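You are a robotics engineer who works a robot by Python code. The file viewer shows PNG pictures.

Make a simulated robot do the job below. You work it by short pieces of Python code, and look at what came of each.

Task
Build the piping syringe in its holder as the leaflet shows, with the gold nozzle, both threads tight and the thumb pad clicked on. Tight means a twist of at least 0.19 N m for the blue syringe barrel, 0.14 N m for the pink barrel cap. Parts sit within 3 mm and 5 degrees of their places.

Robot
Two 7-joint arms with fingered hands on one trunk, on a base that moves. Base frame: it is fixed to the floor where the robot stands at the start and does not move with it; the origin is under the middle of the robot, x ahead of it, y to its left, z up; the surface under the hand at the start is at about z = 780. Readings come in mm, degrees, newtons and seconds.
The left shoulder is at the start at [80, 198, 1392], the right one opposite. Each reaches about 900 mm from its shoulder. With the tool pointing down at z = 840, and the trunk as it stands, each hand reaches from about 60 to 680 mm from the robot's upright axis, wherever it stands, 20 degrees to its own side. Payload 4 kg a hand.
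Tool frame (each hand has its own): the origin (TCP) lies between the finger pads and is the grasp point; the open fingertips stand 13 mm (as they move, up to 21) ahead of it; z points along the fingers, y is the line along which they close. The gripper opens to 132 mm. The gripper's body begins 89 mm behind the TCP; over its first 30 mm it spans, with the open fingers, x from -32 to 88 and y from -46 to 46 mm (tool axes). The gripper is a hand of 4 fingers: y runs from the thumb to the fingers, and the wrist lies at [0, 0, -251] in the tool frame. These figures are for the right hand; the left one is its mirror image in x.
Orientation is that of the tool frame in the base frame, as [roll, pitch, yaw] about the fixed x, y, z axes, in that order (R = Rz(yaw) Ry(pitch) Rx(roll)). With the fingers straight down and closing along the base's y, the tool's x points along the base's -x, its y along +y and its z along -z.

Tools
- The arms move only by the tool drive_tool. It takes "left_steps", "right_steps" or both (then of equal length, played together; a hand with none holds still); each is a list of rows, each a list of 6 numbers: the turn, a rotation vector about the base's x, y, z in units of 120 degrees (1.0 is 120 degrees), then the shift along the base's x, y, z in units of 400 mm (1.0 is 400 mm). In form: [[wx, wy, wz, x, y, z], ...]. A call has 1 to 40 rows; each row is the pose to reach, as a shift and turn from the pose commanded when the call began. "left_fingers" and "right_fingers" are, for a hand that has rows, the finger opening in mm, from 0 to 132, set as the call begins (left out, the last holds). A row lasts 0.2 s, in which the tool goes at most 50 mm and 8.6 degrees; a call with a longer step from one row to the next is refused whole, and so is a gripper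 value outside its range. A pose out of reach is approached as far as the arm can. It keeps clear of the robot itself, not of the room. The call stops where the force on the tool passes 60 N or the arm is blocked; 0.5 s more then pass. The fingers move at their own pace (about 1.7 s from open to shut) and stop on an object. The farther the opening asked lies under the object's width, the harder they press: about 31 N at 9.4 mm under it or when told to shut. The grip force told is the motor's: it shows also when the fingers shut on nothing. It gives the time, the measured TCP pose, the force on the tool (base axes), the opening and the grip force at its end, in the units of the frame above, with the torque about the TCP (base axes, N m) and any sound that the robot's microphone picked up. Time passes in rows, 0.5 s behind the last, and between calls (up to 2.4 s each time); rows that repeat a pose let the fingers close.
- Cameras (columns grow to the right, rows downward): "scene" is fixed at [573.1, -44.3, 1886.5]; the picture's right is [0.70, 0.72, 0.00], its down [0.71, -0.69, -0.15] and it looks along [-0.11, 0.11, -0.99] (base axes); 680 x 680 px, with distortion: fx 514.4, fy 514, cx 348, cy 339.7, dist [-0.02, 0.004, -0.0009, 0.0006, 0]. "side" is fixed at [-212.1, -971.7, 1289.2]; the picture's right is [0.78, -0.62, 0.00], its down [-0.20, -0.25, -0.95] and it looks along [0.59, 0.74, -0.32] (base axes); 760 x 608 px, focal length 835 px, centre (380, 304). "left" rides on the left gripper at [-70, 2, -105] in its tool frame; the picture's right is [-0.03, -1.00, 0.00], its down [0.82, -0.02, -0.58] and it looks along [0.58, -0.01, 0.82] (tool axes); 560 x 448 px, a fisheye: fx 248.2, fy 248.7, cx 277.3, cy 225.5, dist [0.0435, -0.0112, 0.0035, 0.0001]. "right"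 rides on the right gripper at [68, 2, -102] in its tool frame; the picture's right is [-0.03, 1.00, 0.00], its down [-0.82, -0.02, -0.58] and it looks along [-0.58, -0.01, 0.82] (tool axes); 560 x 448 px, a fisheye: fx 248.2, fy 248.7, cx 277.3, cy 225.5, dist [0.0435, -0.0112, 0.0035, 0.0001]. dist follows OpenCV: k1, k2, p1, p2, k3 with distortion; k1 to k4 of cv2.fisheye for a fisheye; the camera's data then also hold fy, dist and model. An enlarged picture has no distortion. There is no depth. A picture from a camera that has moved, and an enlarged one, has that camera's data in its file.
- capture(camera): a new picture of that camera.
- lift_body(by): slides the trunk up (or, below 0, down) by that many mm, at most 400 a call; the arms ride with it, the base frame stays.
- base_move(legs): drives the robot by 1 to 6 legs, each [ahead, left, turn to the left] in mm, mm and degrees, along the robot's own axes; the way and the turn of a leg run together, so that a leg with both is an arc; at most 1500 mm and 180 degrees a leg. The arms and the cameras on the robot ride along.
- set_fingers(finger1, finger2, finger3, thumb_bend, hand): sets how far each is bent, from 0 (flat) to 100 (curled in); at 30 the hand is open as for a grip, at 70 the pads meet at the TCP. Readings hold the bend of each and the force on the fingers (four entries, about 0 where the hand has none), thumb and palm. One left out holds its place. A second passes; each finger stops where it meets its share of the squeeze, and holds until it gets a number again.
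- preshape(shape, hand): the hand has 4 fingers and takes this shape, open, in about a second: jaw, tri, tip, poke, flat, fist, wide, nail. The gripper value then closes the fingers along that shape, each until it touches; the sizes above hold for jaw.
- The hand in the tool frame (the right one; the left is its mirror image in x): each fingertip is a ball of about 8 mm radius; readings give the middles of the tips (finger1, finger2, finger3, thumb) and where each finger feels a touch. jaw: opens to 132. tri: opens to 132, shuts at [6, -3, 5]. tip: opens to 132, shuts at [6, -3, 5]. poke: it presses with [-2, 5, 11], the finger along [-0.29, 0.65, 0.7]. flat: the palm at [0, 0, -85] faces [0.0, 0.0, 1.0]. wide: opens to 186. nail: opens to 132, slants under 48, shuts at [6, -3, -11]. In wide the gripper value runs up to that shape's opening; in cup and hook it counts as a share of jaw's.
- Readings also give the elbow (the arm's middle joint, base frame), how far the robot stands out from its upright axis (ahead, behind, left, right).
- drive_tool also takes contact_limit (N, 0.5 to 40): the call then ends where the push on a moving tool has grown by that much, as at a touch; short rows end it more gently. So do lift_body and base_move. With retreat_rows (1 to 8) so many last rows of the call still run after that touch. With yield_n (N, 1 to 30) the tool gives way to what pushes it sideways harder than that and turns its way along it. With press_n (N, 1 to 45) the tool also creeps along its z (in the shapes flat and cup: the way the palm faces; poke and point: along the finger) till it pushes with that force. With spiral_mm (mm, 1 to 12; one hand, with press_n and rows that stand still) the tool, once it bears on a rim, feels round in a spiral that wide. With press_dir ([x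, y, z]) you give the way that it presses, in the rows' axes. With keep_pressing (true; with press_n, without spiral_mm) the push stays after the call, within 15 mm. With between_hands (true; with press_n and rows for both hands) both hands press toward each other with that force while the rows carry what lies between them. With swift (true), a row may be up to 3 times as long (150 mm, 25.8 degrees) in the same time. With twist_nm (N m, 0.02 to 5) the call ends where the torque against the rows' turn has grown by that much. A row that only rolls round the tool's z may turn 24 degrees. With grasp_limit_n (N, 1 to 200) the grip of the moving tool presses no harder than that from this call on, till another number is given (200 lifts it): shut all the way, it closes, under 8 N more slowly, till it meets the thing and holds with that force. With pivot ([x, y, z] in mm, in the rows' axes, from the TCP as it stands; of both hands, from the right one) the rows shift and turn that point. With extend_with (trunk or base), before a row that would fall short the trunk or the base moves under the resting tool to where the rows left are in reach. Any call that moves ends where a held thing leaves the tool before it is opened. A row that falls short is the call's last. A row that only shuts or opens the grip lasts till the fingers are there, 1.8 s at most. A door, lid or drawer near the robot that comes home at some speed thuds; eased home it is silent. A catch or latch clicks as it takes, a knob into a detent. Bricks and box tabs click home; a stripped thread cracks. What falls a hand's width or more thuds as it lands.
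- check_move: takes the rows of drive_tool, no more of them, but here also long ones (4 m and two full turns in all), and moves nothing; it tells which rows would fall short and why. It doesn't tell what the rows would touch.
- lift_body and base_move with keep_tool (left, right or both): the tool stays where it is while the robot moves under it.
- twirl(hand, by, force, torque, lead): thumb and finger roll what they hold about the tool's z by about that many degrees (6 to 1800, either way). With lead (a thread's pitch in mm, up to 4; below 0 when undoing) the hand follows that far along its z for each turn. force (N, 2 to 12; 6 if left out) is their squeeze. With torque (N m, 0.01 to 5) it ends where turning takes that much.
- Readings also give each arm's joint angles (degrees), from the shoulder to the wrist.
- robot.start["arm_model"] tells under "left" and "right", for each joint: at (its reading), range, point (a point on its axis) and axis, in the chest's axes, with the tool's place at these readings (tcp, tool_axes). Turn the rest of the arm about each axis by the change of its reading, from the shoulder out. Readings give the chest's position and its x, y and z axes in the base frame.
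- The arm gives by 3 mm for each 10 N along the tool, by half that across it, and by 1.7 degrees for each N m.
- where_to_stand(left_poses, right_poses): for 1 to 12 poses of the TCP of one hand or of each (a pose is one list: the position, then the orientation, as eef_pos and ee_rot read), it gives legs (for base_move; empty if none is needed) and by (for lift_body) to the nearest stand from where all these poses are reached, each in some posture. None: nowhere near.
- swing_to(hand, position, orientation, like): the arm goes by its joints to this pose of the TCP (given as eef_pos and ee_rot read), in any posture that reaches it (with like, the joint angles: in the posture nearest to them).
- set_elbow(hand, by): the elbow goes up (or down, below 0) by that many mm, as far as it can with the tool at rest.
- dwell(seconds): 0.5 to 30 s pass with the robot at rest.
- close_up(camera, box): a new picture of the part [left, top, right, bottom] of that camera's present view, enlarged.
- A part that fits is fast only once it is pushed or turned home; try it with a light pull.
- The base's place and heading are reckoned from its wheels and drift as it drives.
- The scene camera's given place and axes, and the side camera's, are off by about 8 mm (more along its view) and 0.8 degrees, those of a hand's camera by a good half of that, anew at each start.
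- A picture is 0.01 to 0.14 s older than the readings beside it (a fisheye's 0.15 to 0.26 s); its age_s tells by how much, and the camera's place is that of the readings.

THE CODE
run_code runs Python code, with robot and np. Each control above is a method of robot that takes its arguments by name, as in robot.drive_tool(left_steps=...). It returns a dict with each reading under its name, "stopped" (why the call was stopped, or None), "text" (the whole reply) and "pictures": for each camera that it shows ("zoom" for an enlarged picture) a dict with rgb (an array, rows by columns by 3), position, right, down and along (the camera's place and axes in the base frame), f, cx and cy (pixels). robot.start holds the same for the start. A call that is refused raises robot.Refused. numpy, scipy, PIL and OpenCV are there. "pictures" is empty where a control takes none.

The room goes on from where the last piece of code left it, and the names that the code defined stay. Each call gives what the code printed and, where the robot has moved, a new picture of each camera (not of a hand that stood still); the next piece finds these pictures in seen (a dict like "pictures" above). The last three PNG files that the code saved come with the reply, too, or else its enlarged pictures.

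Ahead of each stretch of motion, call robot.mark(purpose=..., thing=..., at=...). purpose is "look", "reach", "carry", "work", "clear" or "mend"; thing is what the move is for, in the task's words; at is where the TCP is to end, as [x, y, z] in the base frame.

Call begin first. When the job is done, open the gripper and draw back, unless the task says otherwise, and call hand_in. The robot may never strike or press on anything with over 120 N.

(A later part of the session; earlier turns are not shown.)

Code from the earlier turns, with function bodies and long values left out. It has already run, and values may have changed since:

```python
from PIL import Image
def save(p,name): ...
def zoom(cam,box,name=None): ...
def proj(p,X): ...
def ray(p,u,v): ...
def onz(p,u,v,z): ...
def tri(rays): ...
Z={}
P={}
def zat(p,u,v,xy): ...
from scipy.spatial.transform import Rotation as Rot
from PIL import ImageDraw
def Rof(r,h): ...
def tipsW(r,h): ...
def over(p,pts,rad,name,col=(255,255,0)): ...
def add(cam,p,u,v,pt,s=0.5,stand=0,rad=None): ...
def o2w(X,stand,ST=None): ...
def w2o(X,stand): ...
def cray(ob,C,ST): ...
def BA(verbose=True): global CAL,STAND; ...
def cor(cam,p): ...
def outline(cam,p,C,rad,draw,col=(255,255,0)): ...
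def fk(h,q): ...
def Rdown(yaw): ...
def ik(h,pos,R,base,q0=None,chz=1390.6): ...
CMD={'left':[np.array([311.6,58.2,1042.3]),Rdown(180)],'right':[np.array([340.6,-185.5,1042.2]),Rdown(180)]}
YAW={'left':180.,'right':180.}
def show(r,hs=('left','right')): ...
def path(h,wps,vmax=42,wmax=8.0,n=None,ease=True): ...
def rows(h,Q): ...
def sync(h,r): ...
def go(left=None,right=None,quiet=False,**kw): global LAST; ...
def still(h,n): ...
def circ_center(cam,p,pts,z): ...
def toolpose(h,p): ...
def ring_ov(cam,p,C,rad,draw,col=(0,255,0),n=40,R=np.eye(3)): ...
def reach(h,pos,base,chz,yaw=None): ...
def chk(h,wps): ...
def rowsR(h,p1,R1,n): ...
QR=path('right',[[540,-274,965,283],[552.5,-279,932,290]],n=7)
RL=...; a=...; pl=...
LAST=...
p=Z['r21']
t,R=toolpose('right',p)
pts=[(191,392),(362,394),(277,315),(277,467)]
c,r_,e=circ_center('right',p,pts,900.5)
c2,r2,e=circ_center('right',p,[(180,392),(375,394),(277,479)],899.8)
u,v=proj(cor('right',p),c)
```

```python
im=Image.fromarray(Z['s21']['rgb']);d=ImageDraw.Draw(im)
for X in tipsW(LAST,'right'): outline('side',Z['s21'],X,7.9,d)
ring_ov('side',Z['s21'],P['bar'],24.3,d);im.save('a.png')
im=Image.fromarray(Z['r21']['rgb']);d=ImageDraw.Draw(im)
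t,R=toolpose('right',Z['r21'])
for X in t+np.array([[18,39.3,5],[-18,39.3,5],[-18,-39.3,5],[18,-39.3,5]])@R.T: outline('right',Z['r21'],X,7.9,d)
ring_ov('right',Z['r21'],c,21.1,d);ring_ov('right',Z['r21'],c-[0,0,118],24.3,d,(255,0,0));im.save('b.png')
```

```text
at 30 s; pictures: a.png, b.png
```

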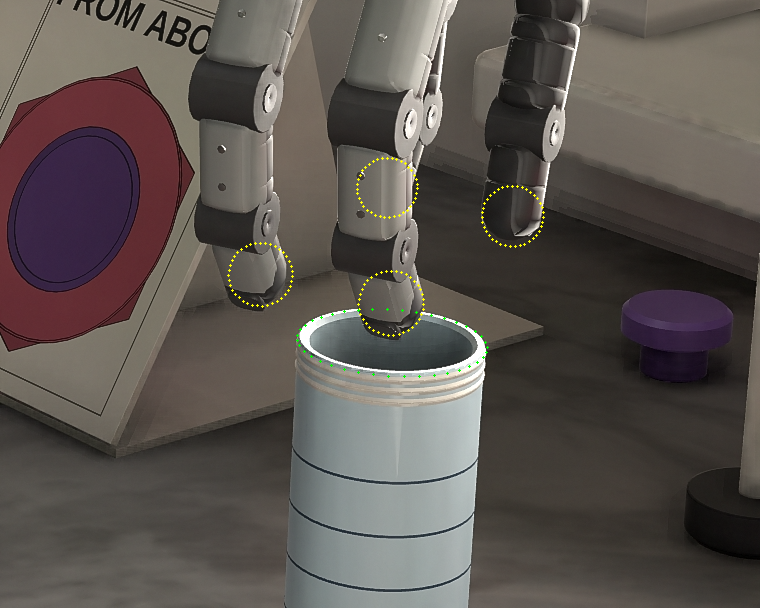

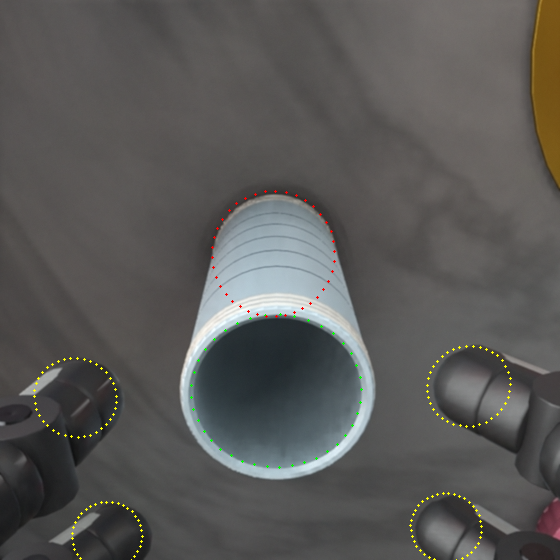

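```python
robot.mark(purpose='reach',thing='blue syringe barrel',at=[552.5,-280,872])
c=CMD['right'][0]+Rdown(290)@np.array([2.1,0,0])
CMD['right'][1]=Rot.from_euler('xyz',[180,0.25,290],degrees=True).as_matrix()
Q=path('right',[[c[0],c[1],910,290],[c[0],c[1],872,290]],vmax=20)
r=go(right=Q,right_fingers=48)
Z['r23']=zoom('right',[170,90,390,310],'a.png')
p=Z['r23'];t,R=toolpose('right',p);print(t)
```

```text
t 31.0 stopped None
right [551.3, -281.5, 873.0] [179.9, -0.1, -70.2] F [0.2, -0.3, -0.5] M [0.0, 0.03, 0.01] w 47.4 g 0.1
  tips [[17.6, 32.6, 4.7], [-18.1, 32.5, 4.6], [-17.7, -30.9, 4.7], [18.1, -32.3, 5.0]] ff [0.0, 0.0, 0.0, 0.1, 0.1, 0.0] q [10.0, 3.9, 53.2, 32.7, 144.8, 109.1, -64.9]
  >> right joints allow a turn about the tool's z of: [240.0, -110.0]
  >> stops so far: 1
[ 550.26819189 -280.83857127  874.02947188]
at 31 s; pictures: scene, right, side, a.png
```

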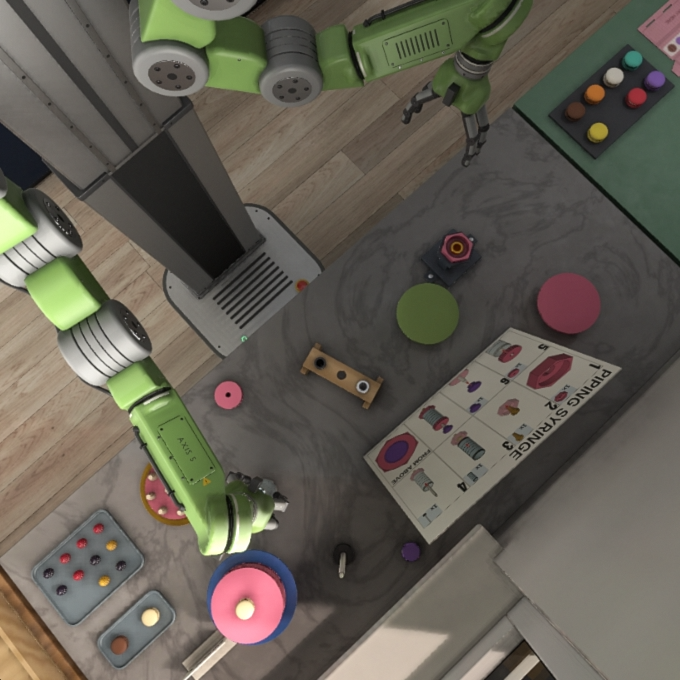

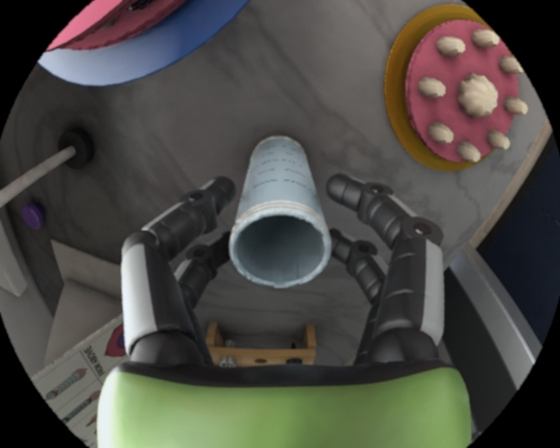

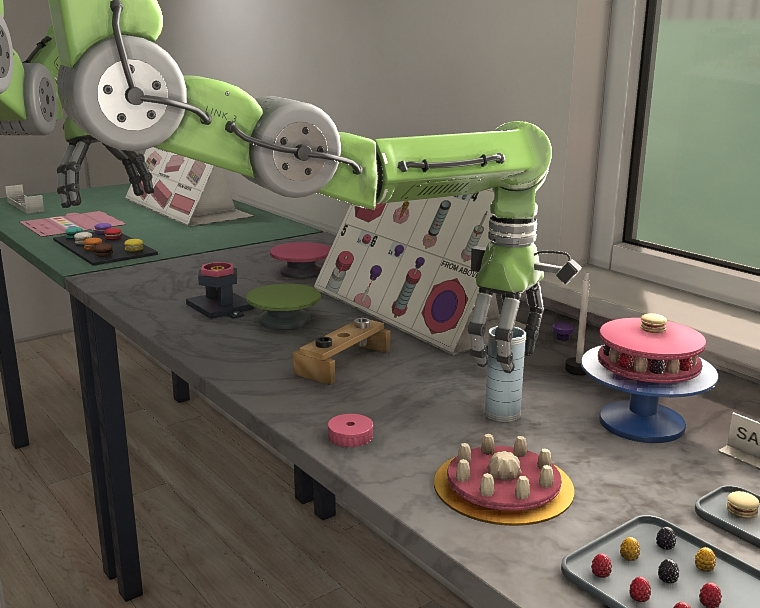

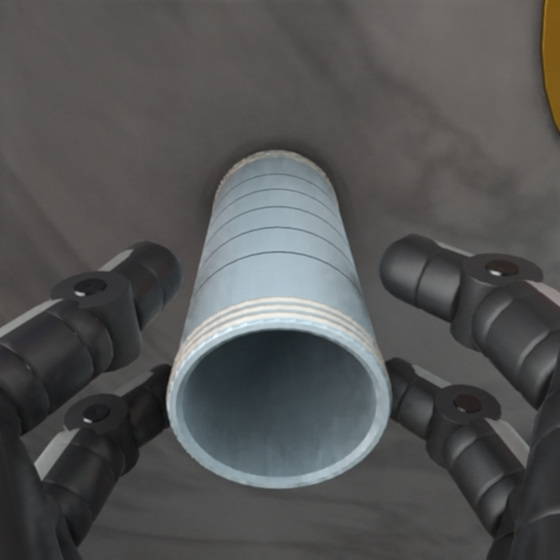

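```python
def circ_tool(h,p,pts,rad,z0):
    """circle of known radius, level; returns centre in world and tool frame"""
    from scipy.optimize import brentq
    z=brentq(lambda z:circ_center(h,p,pts,z)[1]-rad,z0-25,z0+25)
    c=circ_center(h,p,pts,z)[0];t,R=toolpose(h,p);return c,R.T@(c-t)
pts=[(177,403),(381,404),(279,329),(279,476)]
for z in(899,900.5,902):
    c,r_,e=circ_center('right',p,pts,z);print(c,r_,e,R.T@(c-t))
c,r_,e=circ_center('right',p,pts,900.5);o=R.T@(c-t)
if np.hypot(o[0],o[1])<2.2:
    r=go(right=still('right',4),right_fingers=0,grasp_limit_n=20)
    Z['r24']=zoom('right',[170,90,390,310],'a.png')
    Z['s24']=zoom('side',[430,315,574,430],'b.png')
```

```text
[ 549.59295221 -281.18750353  899.        ] 21.38661961402306 0.594679480841549 [  0.16109793   0.7960419  -24.96888747]
[ 550.0323683  -282.43665637  900.5       ] 21.020540893698747 0.5845002422666141 [  1.48894112   0.80831223 -26.46560094]
[ 550.4717844  -283.68580921  902.        ] 20.654462173362482 0.5743210036821864 [  2.81678431   0.82058256 -27.96231441]
t 32.8 stopped None
right [551.2, -281.6, 873.1] [-180.0, -0.1, -70.2] F [0.5, -0.1, -0.3] M [0.02, 0.02, 0.01] w 29.5 g 14.3
  tips [[17.5, 21.9, 5.2], [-17.6, 22.6, 5.6], [-18.2, -22.9, 4.1], [19.1, -21.3, 5.1]] ff [13.2, 14.3, 11.9, 0.0, 13.1, 0.0] q [10.0, 3.8, 53.3, 32.8, 144.8, 109.1, -64.9]
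  >> left_mean force: [0.06, 0.06, -0.08]
  >> right_mean force: [-0.09, -0.02, 0.13]
  >> right_touch: [[15.0, 17.9, 4.6], [-15.3, 17.8, 5.1], [-14.6, -19.0, 5.2], [15.7, -18.8, 5.2]]
  >> right joints allow a turn about the tool's z of: [240.0, -110.0]
  >> stops so far: 1
at 33 s; pictures: scene, right, side, a.png, b.png
```

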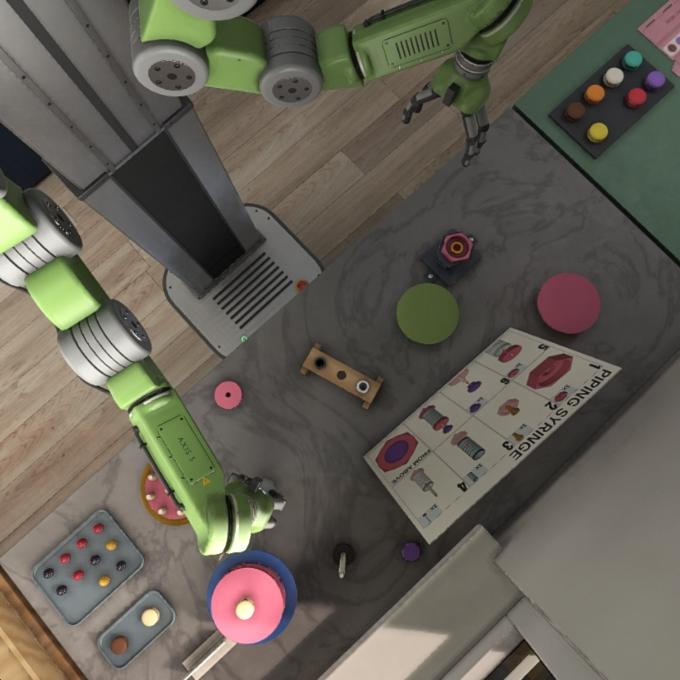

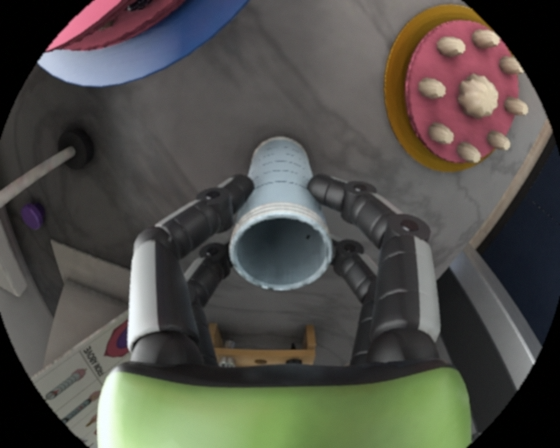

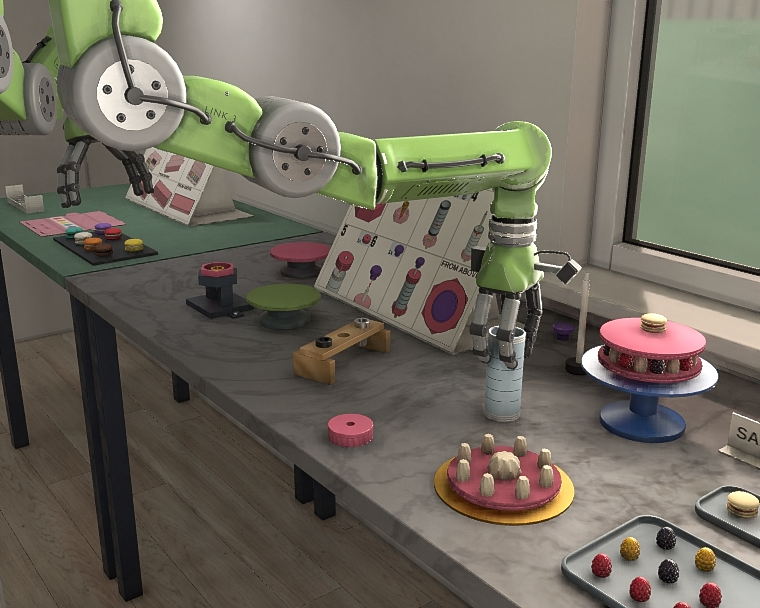

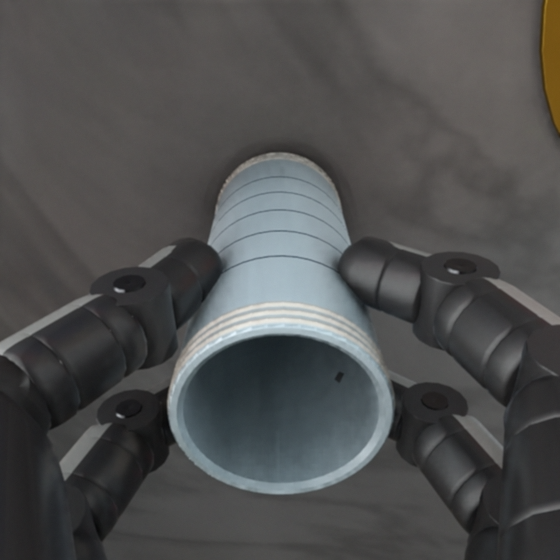

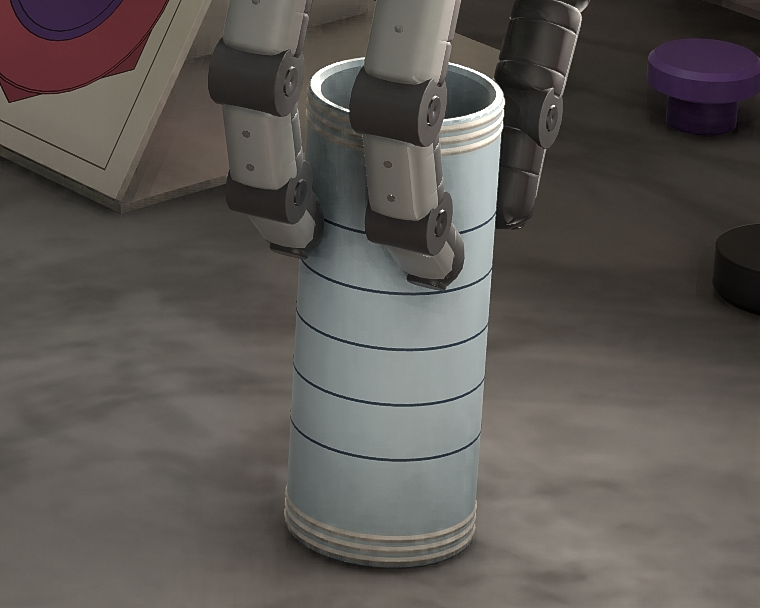

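```python
BASE1=np.array([115,165.])
hp=P['ring'][:2]-BASE1
for yaw in (425,435,440):
    print(ik('right',[hp[0],hp[1],945],Rdown(yaw),(0,0,0),q0=[-55,0,55,55,130,135,-160])[:2])
c=CMD['right'][0]
Q=path('right',[[c[0],c[1],890,292],[c[0]-15,c[1]+30,955,312],[470,-20,978,375],[hp[0],hp[1],975,438]],vmax=42,wmax=7.8)
print(len(Q));t=robot.check_move(right_steps=rows('right',Q))['text'];print(t)
if 'fall short' not in t:
    robot.mark(purpose='carry',thing='blue syringe barrel',at=[464.5,351,950])
    r=go(right=Q)
    if not r['stopped']:
        r=robot.base_move(legs=[[115,165,0]]);LAST=r;show(r);print(r['robot x, y, heading'],r['chest position'])
```

```text
(array([ -54.95335565,    3.16365911,   49.31441012,   53.004654  ,  130.58610266,  133.65556112, -149.48520256]), np.float64(0.0004936492173728432))
(array([ -54.951969  ,    2.65686761,   50.71513443,   51.66689125,  131.11936949,  132.87063394, -158.95357067]), np.float64(0.0002978432662692148))
(array([ -54.95128729,    2.41028252,   51.40899496,   50.99541436,  131.38458697,  132.47731074, -163.68918491]), np.float64(0.0002808175427195195))
21
every row is in reach
right fingertips at the last pose, as now bent (base frame): [[373.0, 200.0, 970.0], [366.0, 165.0, 970.0], [322.0, 174.0, 970.0], [332.0, 210.0, 970.0]]
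t 34.5 stopped stopped in row 7 (right hand): the held thing left the tool; the commanded pose is now the measured one
right [527.4, -218.9, 962.8] [179.8, -0.4, -36.0] F [0.2, 0.0, 0.1] M [0.02, 0.01, 0.0] w 6.4 g 0.2
  tips [[17.8, 10.3, 5.1], [-17.5, 9.0, 5.1], [-17.8, -12.3, 5.8], [17.7, -10.9, 4.7]] ff [0.1, 0.0, 0.0, 0.0, 0.0, 0.1] q [2.5, -10.3, 77.0, 34.4, 135.4, 125.6, -100.8]
  >> right joints allow a turn about the tool's z of: [300.0, -80.0]
  >> heard: thud
  >> stops so far: 1
  >> stopped in row 7 (right hand): the held thing left the tool; the commanded pose is now the measured one
at 35 s; pictures: scene, right, side
```

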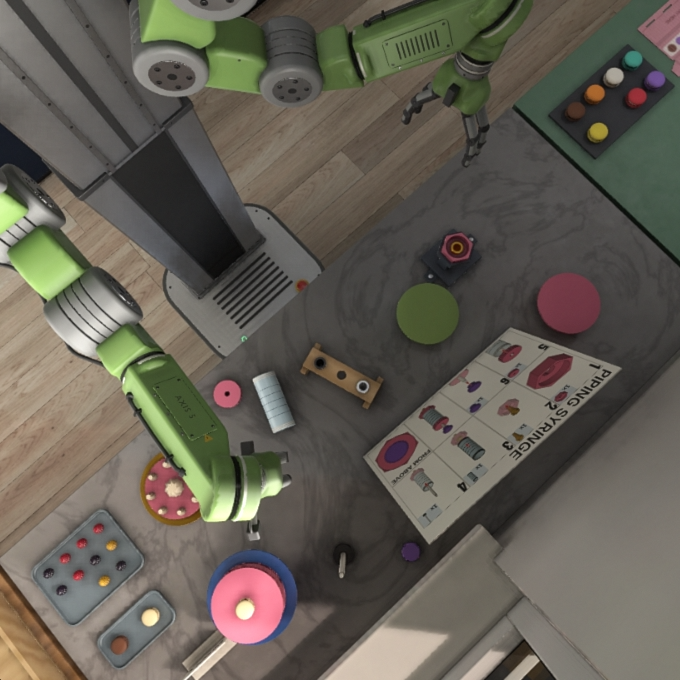

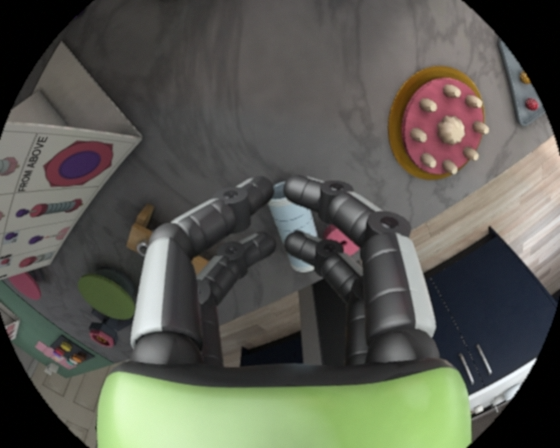

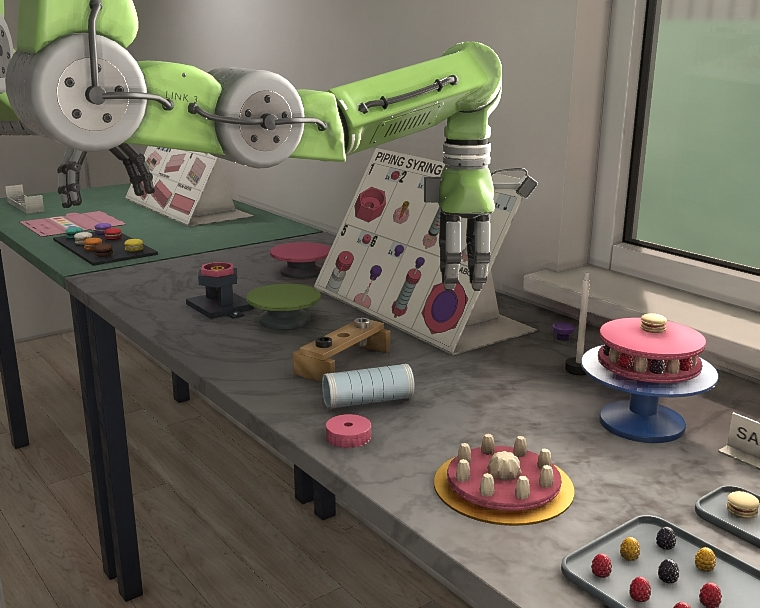

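```python
print(LAST['text'])
sync('right',LAST);CMD['right'][1]=Rof(LAST,'right')
Z['t30']=zoom('scene',[200,340,330,470],'a.png')
Z['s30']=zoom('side',[295,335,445,455],'b.png')
a=LAST['pictures']['scene']['rgb'] if 'scene' in LAST['pictures'] else None
if a is not None: Image.fromarray(a[340:470,200:330]).resize((680,680),Image.BICUBIC).save('c.png')
```

```text
clock: 34.5
left_eef_pos: [305.2, 431.7, 999.7]
left_ee_rot: [179.8, -14.1, -81.8]
left_force: [0.2, -0.3, 1.0]
left_moment: [0.04, 0.02, -0.05]
left_width: 120.3
left_grip_force: 0.0
left_shape: tri
left_bend: [34.0, 34.0, 33.0, 34.0]
left_finger forces: [0.0, 0.0, 0.1, 0.1, 0.0, 0.1]
left_fingertips: [[-17.5, 67.6, 6.0], [18.7, 68.4, 5.4], [18.2, -68.8, 5.3], [-19.3, -68.1, 4.7]]
left_joint angles: [54.0, -33.5, 87.4, 54.8, 115.9, 165.0, -116.7]
left_elbow: [116.0, 250.0, 1180.7]
right_eef_pos: [527.4, -218.9, 962.8]
right_ee_rot: [179.8, -0.4, -36.0]
right_force: [0.2, 0.0, 0.1]
right_moment: [0.02, 0.01, 0.0]
right_width: 6.4
right_grip_force: 0.2
right_shape: jaw
right_bend: [69.0, 69.0, 68.0, 68.0]
right_finger forces: [0.1, 0.0, 0.0, 0.0, 0.0, 0.1]
right_fingertips: [[17.8, 10.3, 5.1], [-17.5, 9.0, 5.1], [-17.8, -12.3, 5.8], [17.7, -10.9, 4.7]]
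right_joint angles: [2.5, -10.3, 77.0, 34.4, 135.4, 125.6, -100.8]
right_elbow: [215.0, -204.3, 1193.2]
right joints allow a turn about the tool's z of: [300.0, -80.0]
trunk travel left (down, up): [-801.0, 39.0]
robot x, y, heading: [-1.4, -0.3, -0.1]
stands out: [609.0, 275.0, 555.0, 284.0]
chest position: [2.8, 0.7, 1390.9]
chest axes: [[1.0, 0.0, -0.002], [0.0, 1.0, 0.0], [0.002, 0.0, 1.0]]
heard: thud
stops so far: 1
stopped in row 7 (right hand): the held thing left the tool; the commanded pose is now the measured one
at 35 s; pictures: a.png, b.png
```

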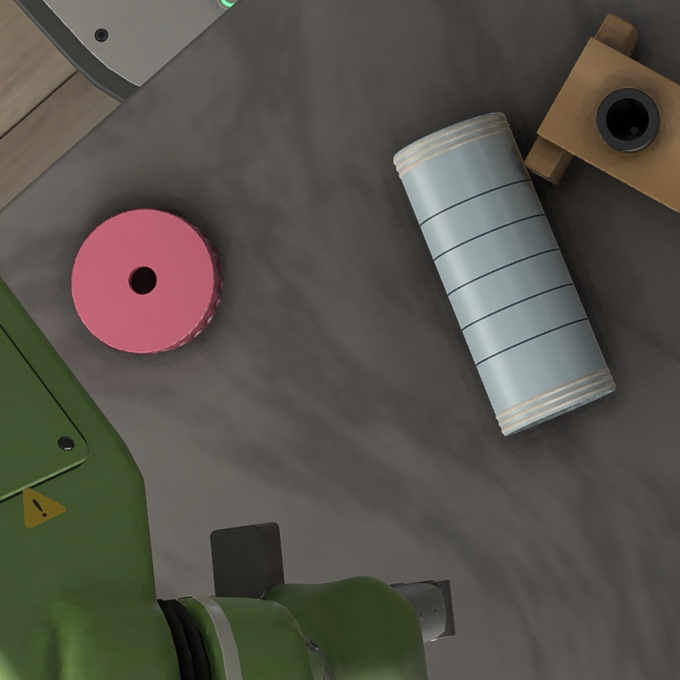

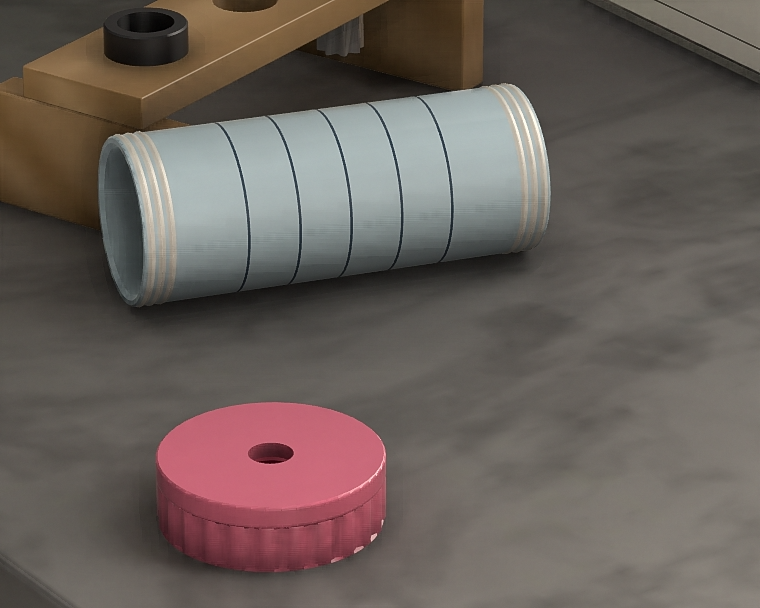

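```python
Z['s31']=zoom('side',[300,345,376,406])
Image.fromarray(np.clip(Z['s31']['rgb']*1.5,0,255).astype(np.uint8)).save('a.png')
Z['t31']=zoom('scene',[260,352,340,432],'b.png')
Z['r31']=zoom('right',[200,150,340,290],'c.png')
```

```text
at 35 s; pictures: a.png, b.png, c.png
```

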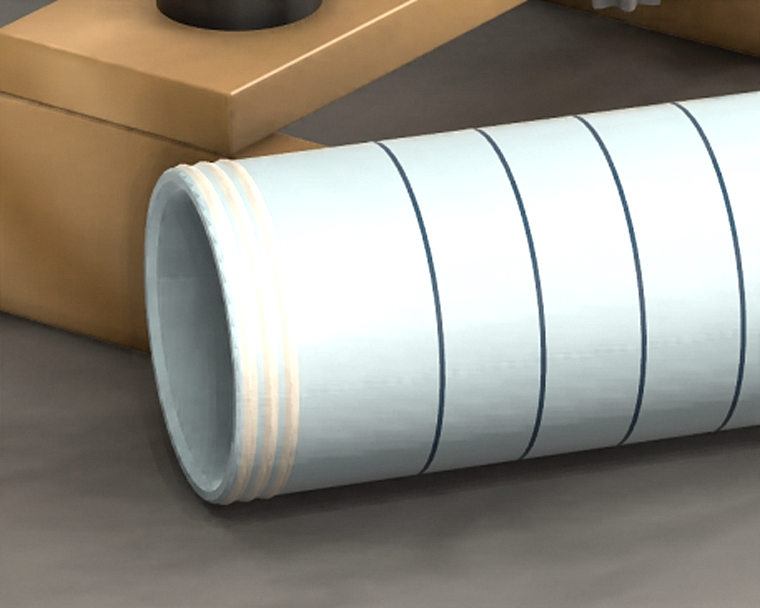

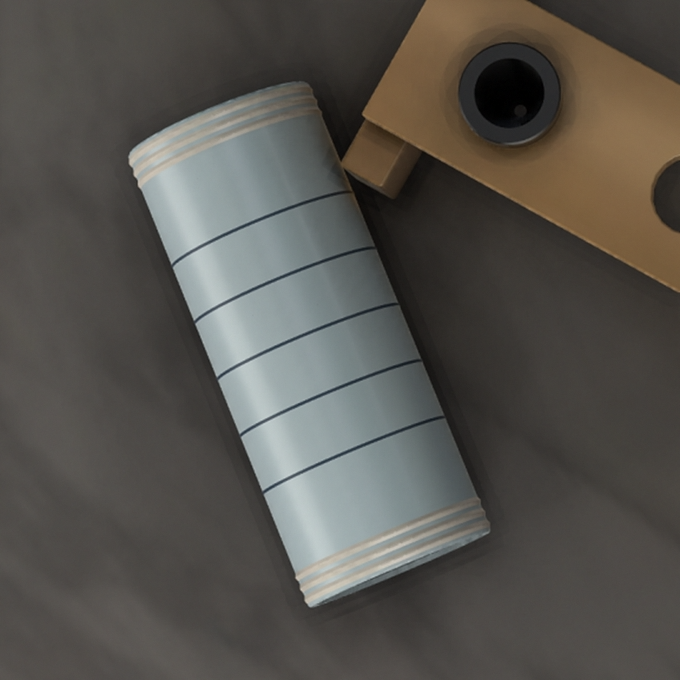

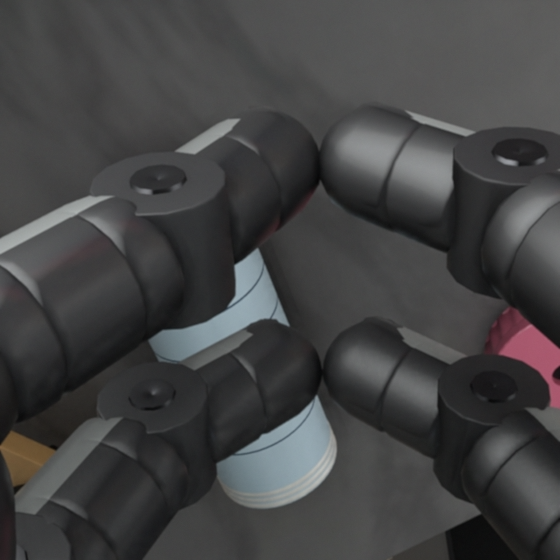

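```python
im=Image.fromarray(Z['bar_s']['rgb'])
out=Image.new('RGB',(1000,1000))
out.paste(im.crop((285,45,535,170)).resize((1000,500),Image.BICUBIC),(0,0))
out.paste(im.crop((265,460,515,585)).resize((1000,500),Image.BICUBIC),(0,500));out.save('a.png')
Z['l31']=zoom('left',[255,265,345,335],'b.png')
Image.fromarray(Z['r24']['rgb']).crop((140,200,440,500)).resize((900,900),Image.BICUBIC).save('c.png')
```

```text
at 35 s; pictures: a.png, b.png, c.png
```

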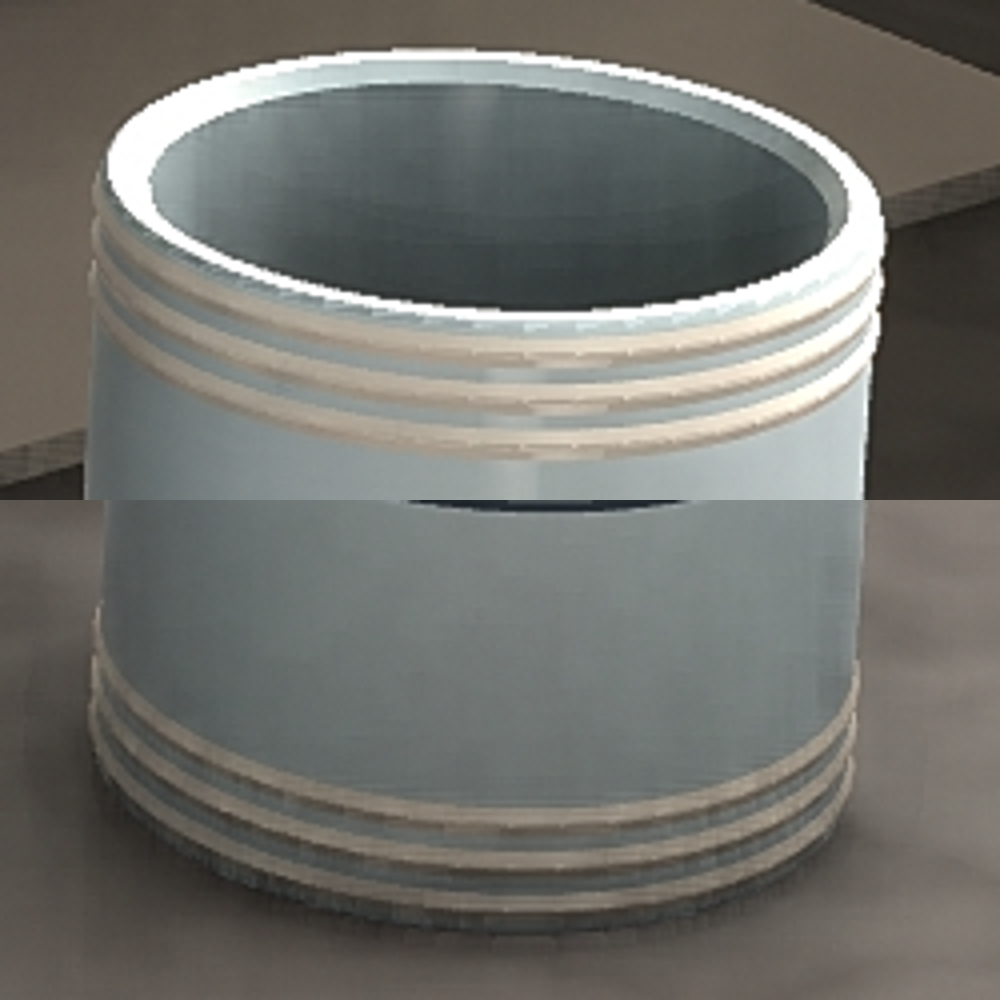

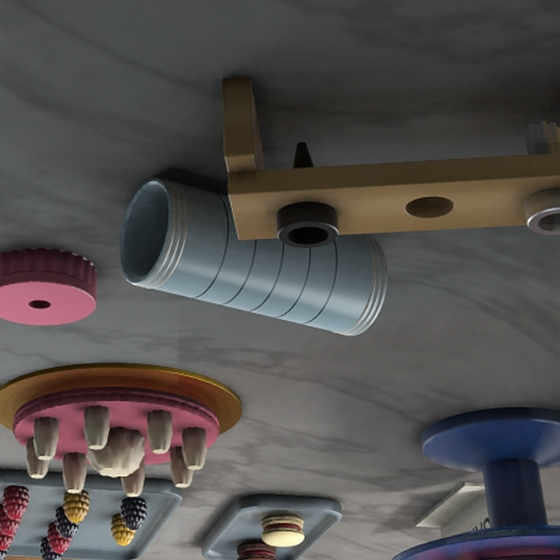

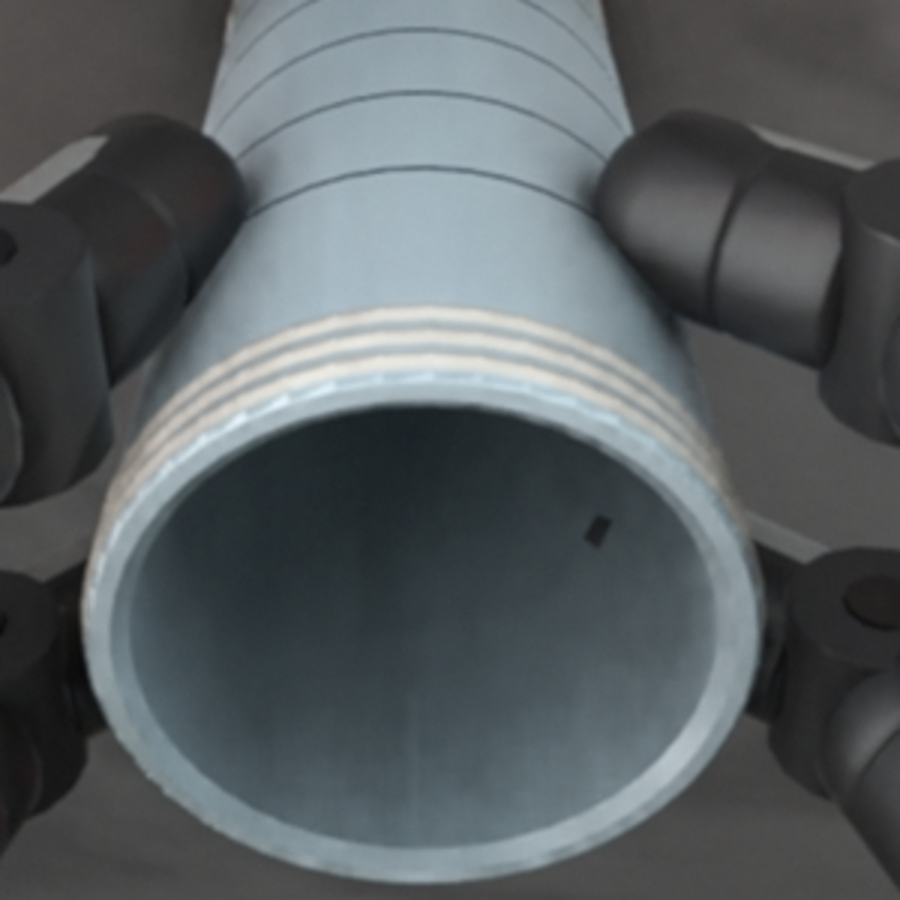

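```python
from scipy.ndimage import map_coordinates
BA(False)
qs=cor('side',Z['s30']);qt=cor('scene',Z['t31'])
TAB=782.0
A=onz(qt,219,115,TAB+24.3);B=onz(qt,400,569,TAB+24.3);print(A,B,np.linalg.norm(A-B),np.degrees(np.arctan2(*(A-B)[1::-1])))
print(tri([ray(qt,219,115),ray(cor('side',Z['s31']),190,335)]))
def prof(q,A,B,angs,ref):
    ax=(B-A)/np.linalg.norm(B-A);n=ref-ax*(ref@ax);n/=np.linalg.norm(n);m=np.cross(ax,n)
    s=np.arange(-6,126,0.1);out=0
    for a in np.radians(angs):
        X=A+np.outer(s,ax)+24.2*(np.cos(a)*n+np.sin(a)*m);uv=proj(q,X)
        out=out+np.stack([map_coordinates(q['rgb'][...,c].astype(float),[uv[:,1],uv[:,0]],order=1) for c in range(3)],1)
    return s,out/len(angs)
from scipy.signal import find_peaks
def rep(n,s,o):
    g=o.mean(1);rb=o[:,0]-o[:,2]
    pk,_=find_peaks(-g,prominence=18);pr,_=find_peaks(rb,prominence=6,distance=15)
    print(n,'dark',s[pk].round(1),'rings',s[pr].round(1))
q0=cor('side',Z['bar_s']);T0=P['bar'];
s,o1=prof(q0,T0,T0-[0,0,118],np.arange(-20,21,5),q0['position']-T0);rep('standing from top',s,o1)
s,o2=prof(qt,A,B,np.arange(-20,21,5),qt['position']-A);rep('lying from near end (scene)',s,o2)
s,o3=prof(qs,A,B,np.arange(-20,21,5),qs['position']-A);rep('lying from near end (side)',s,o3)
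im=np.concatenate([np.tile(np.clip(o*1.3,0,255)[None],(80,1,1)) for o in(o1,o2,o3)],0).astype(np.uint8);Image.fromarray(im).save('a.png')
```

```text
[392.83767553 -72.03894976 806.3       ] [ 505.11180364 -115.0024828   806.3       ] 120.21374719536549 159.05983225841194
(array([393.24091579, -72.46829937, 805.37819853]), [0.6809351855890441, 0.6809351855889698])
standing from top dark [  2.8   5.7  29.   44.   58.9  73.8  88.8 108.9 111.3 114.2 118.3] rings [ -1.5   1.2   3.7   6.8  33.7  56.5  72.2  87.3 110.4 113.4 116.3]
lying from near end (scene) dark [  5.3   8.1  30.6  45.5  60.4  75.3  90.3 114.6 117.5] rings [  2.9   5.9   9.   36.2  46.6  63.9  87.1 112.4 115.4 118.4]
lying from near end (side) dark [  0.8   5.1   9.3  31.4  46.2  61.   75.7  90.4 114.6 117.6] rings [  3.9   6.9   9.8  33.4  47.4  68.1  80.4 112.2 115.1 118.1]
at 35 s; pictures: a.png
```

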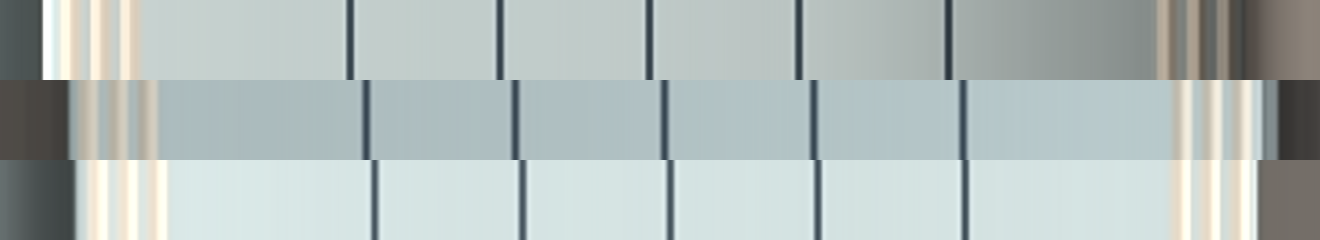

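```python
def Rside(az,pitch=0):
    z=np.array([np.cos(np.radians(az)),np.sin(np.radians(az)),0]);x=np.array([0,0,1.]);return np.c_[x,np.cross(z,x),z]
B1=(115,165,0)
axb=(B-A)/np.linalg.norm(B-A);G=A+axb*78;print(G)
qg,e,_=ik('right',[G[0],G[1],808],Rdown(159),B1,q0=[14,-40,55,75,145,105,50]);print('grasp',qg.round(0),e)
rng=np.random.default_rng(0)
for az in (10,30,50,70,90,110):
    sols=[]
    for k in range(14):
        q0=[-45,-10,30,50,rng.uniform(-160,160),rng.choice([-80,80]),rng.uniform(-160,160)]
        R=Rside(az);q,e,pts=ik('right',np.array([464.5,351,896])-R[:,2]*3,R,B1,q0=q0)
        if e<0.5 and not any(np.abs(q[4:]-s[4:]).max()<40 for s in sols): sols.append(q);print(az,q.round(0),pts[2].round(0),pts[3].round(0),pts[5].round(0))
```

```text
[465.68609925 -99.91559162 806.3       ]
grasp [ 14. -38.  53.  73. 146. 107.  63.] 0.0004613109880869327
10 [-87.   3.  11.  48.  56.  94.   0.] [ 196.  -22. 1223.] [ 200.   53. 1069.] [214. 307. 896.]
10 [ -87.   -1.   46.    2.  -70.  -96. -107.] [ 196.  -36. 1223.] [ 203.  108. 1130.] [214. 307. 896.]
30 [-79. -18.  25.  55.  51.  64.  17.] [ 186.  -82. 1231.] [ 197.  -26. 1069.] [244. 224. 896.]
30 [ -79.  -24.   46.   35.  -97.  -67. -121.] [ 183. -100. 1238.] [ 201.   -7. 1094.] [244. 224. 896.]
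50 [-61. -27.  28.  60.  13.  35.  62.] [ 159.  -98. 1241.] [ 179.  -63. 1074.] [301. 156. 896.]
70 [-39. -27.  36.  50. -63.  50. 119.] [ 136.  -80. 1241.] [ 186.  -41. 1081.] [377. 112. 896.]
70 [-38. -23.  27.  58. 140. -48. -33.] [ 143.  -74. 1237.] [ 180.  -45. 1071.] [377. 112. 896.]
90 [-26.  -6.  12.  58. 124. -79.  -6.] [ 181.  -39. 1224.] [ 231.  -16. 1061.] [465.  97. 896.]
90 [-26. -14.  58.   2. -96.  85. 109.] [ 159.  -50. 1228.] [ 288.   12. 1133.] [464.  97. 896.]
110 [ -22.   17.    4.   37.  125. -107.    2.] [ 241.  -14. 1230.] [ 328.   21. 1086.] [552. 112. 896.]
110 [ -22.   15.   11.   31. -123.  107.  113.] [ 235.  -16. 1228.] [ 333.   23. 1093.] [551. 112. 896.]
at 35 s; pictures: none, as the robot has not moved
```

```python
robot.mark(purpose='mend',thing='blue syringe barrel',at=[465.7,-99.9,808])
g=G[:2]-BASE1
Q=path('right',[[g[0]+40,g[1]+8,925,190],[g[0],g[1],885,159]],wmax=8.2)
t=robot.check_move(right_steps=rows('right',Q))['text'];print(len(Q),t)
if 'fall short' not in t:
    r=go(right=Q,right_fingers=64,grasp_limit_n=200)
    if not r['stopped']:
        r=robot.base_move(legs=[[115,165,0]]);LAST=r;show(r);print(r['robot x, y, heading'],r['chest position'])
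```

```text
22 every row is in reach
right fingertips at the last pose, as now bent (base frame): [[336.0, -252.0, 880.0], [369.0, -266.0, 880.0], [364.0, -278.0, 880.0], [331.0, -264.0, 880.0]]
t 39.8 stopped None
right [350.0, -265.1, 886.4] [-179.9, 0.1, 158.5] F [0.1, 0.3, 0.6] M [0.0, -0.01, -0.01] w 63.6 g 0.1
  tips [[18.3, 39.3, 4.7], [-17.8, 40.2, 5.1], [-17.5, -40.1, 4.9], [18.1, -40.0, 5.4]] ff [0.0, 0.0, 0.0, 0.1, 0.0, 0.0] q [14.0, -37.7, 51.1, 89.5, 133.6, 128.9, 51.2]
  >> right joints allow a turn about the tool's z of: [130.0, -20.0]
  >> stops so far: 1
t 41.9 stopped None
left [414.1, 594.3, 999.0] [179.9, -14.2, -81.7] F [0.7, 0.4, -0.7] M [0.03, 0.05, 0.01] w 120.3 g 0.1
  tips [[-17.5, 67.6, 6.0], [18.7, 68.4, 5.4], [18.2, -68.8, 5.3], [-19.3, -68.1, 4.7]] ff [0.1, 0.1, 0.2, 0.1, 0.2, 0.0] q [53.9, -33.2, 86.5, 55.2, 116.1, 164.8, -116.4]
right [461.7, -102.8, 887.2] [-179.7, 0.1, 158.8] F [1.0, 0.3, 0.8] M [0.01, -0.02, -0.01] w 63.6 g 0.0
  tips [[18.3, 39.3, 4.7], [-17.8, 40.2, 5.1], [-17.5, -40.1, 4.9], [18.1, -40.0, 5.4]] ff [0.0, 0.0, 0.1, 0.1, 0.0, 0.1] q [13.9, -37.7, 51.2, 89.5, 133.5, 128.9, 51.1]
  >> stops so far: 1
[109.6, 160.5, 0.3] [113.0, 161.9, 1395.1]
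at 42 s; pictures: scene, right, left, side
```

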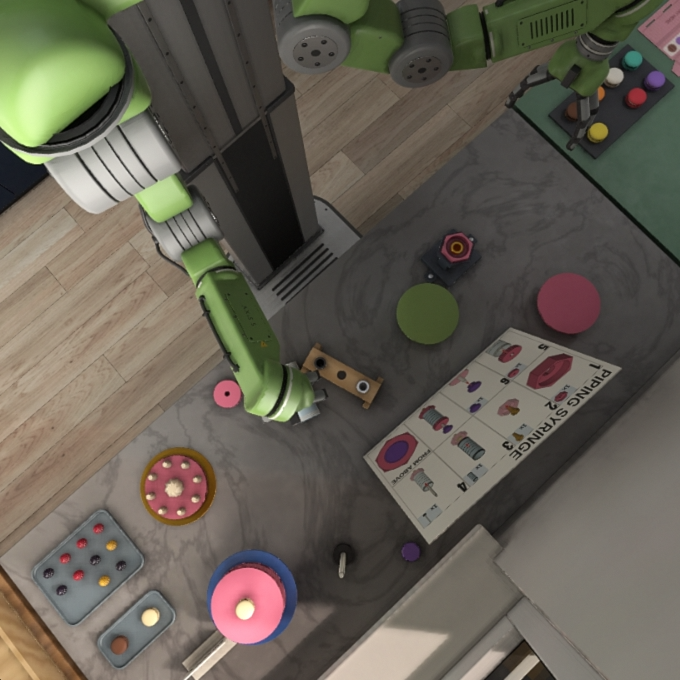

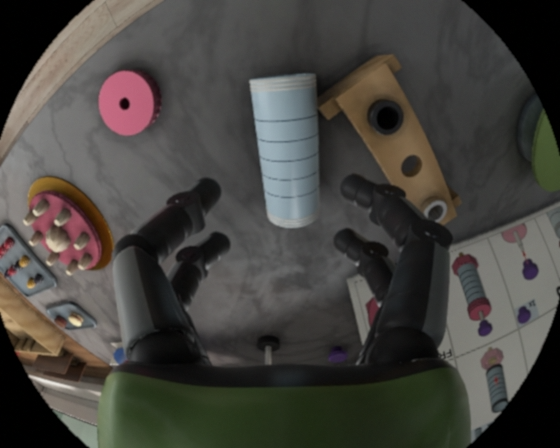

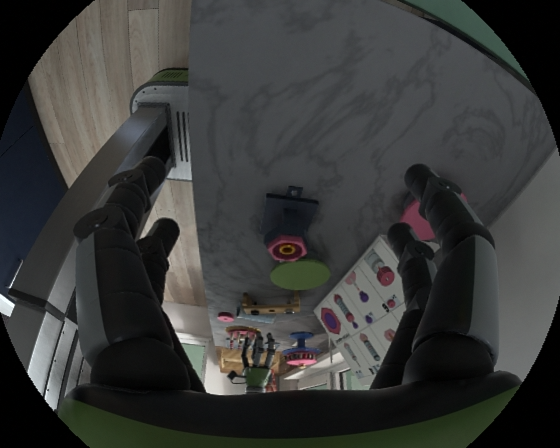

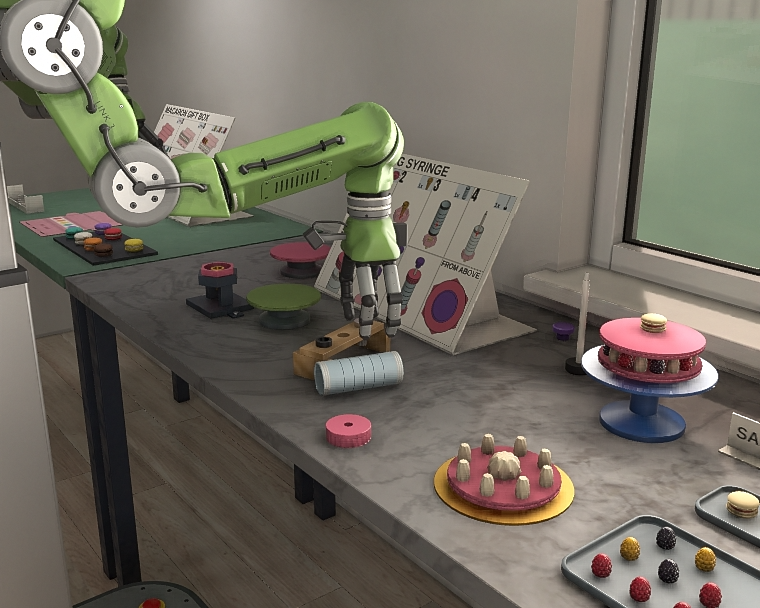

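```python
Z['r40']=zoom('right',[215,50,415,250],'a.png')
Z['r41']=zoom('right',[80,55,180,155],'b.png')
Z['l40']=zoom('left',[240,175,335,270],'c.png')
```

```text
at 42 s; pictures: a.png, b.png, c.png
```

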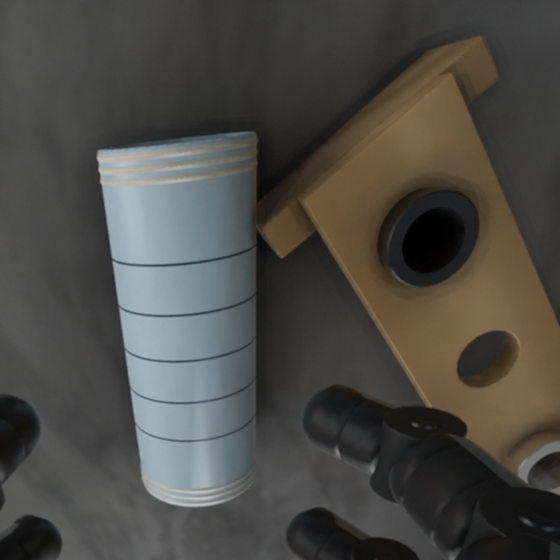

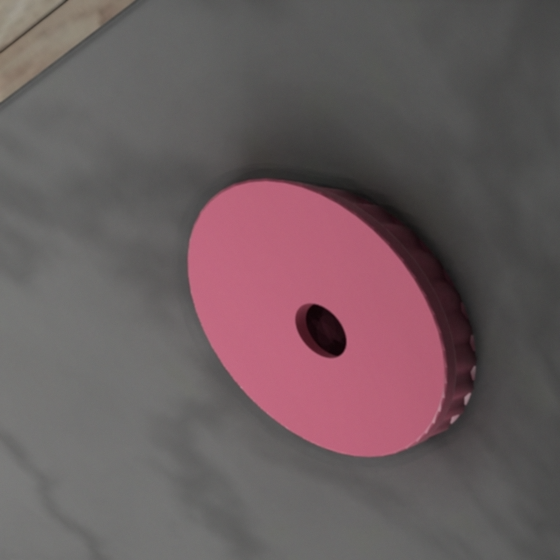

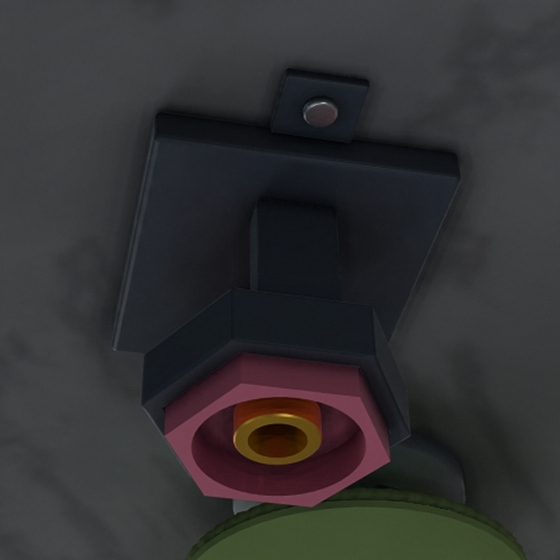

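```python
Z['s40']=zoom('side',[290,295,440,415])
im=Image.fromarray(Z['s40']['rgb']);d=ImageDraw.Draw(im)
for X in tipsW(LAST,'right'): outline('side',Z['s40'],X,7.9,d)
im.save('a.png')
Z['t40']=zoom('scene',[275,325,385,435],'b.png')
Z['r42']=zoom('right',[245,310,365,385],'c.png')
```

```text
at 42 s; pictures: a.png, b.png, c.png
```

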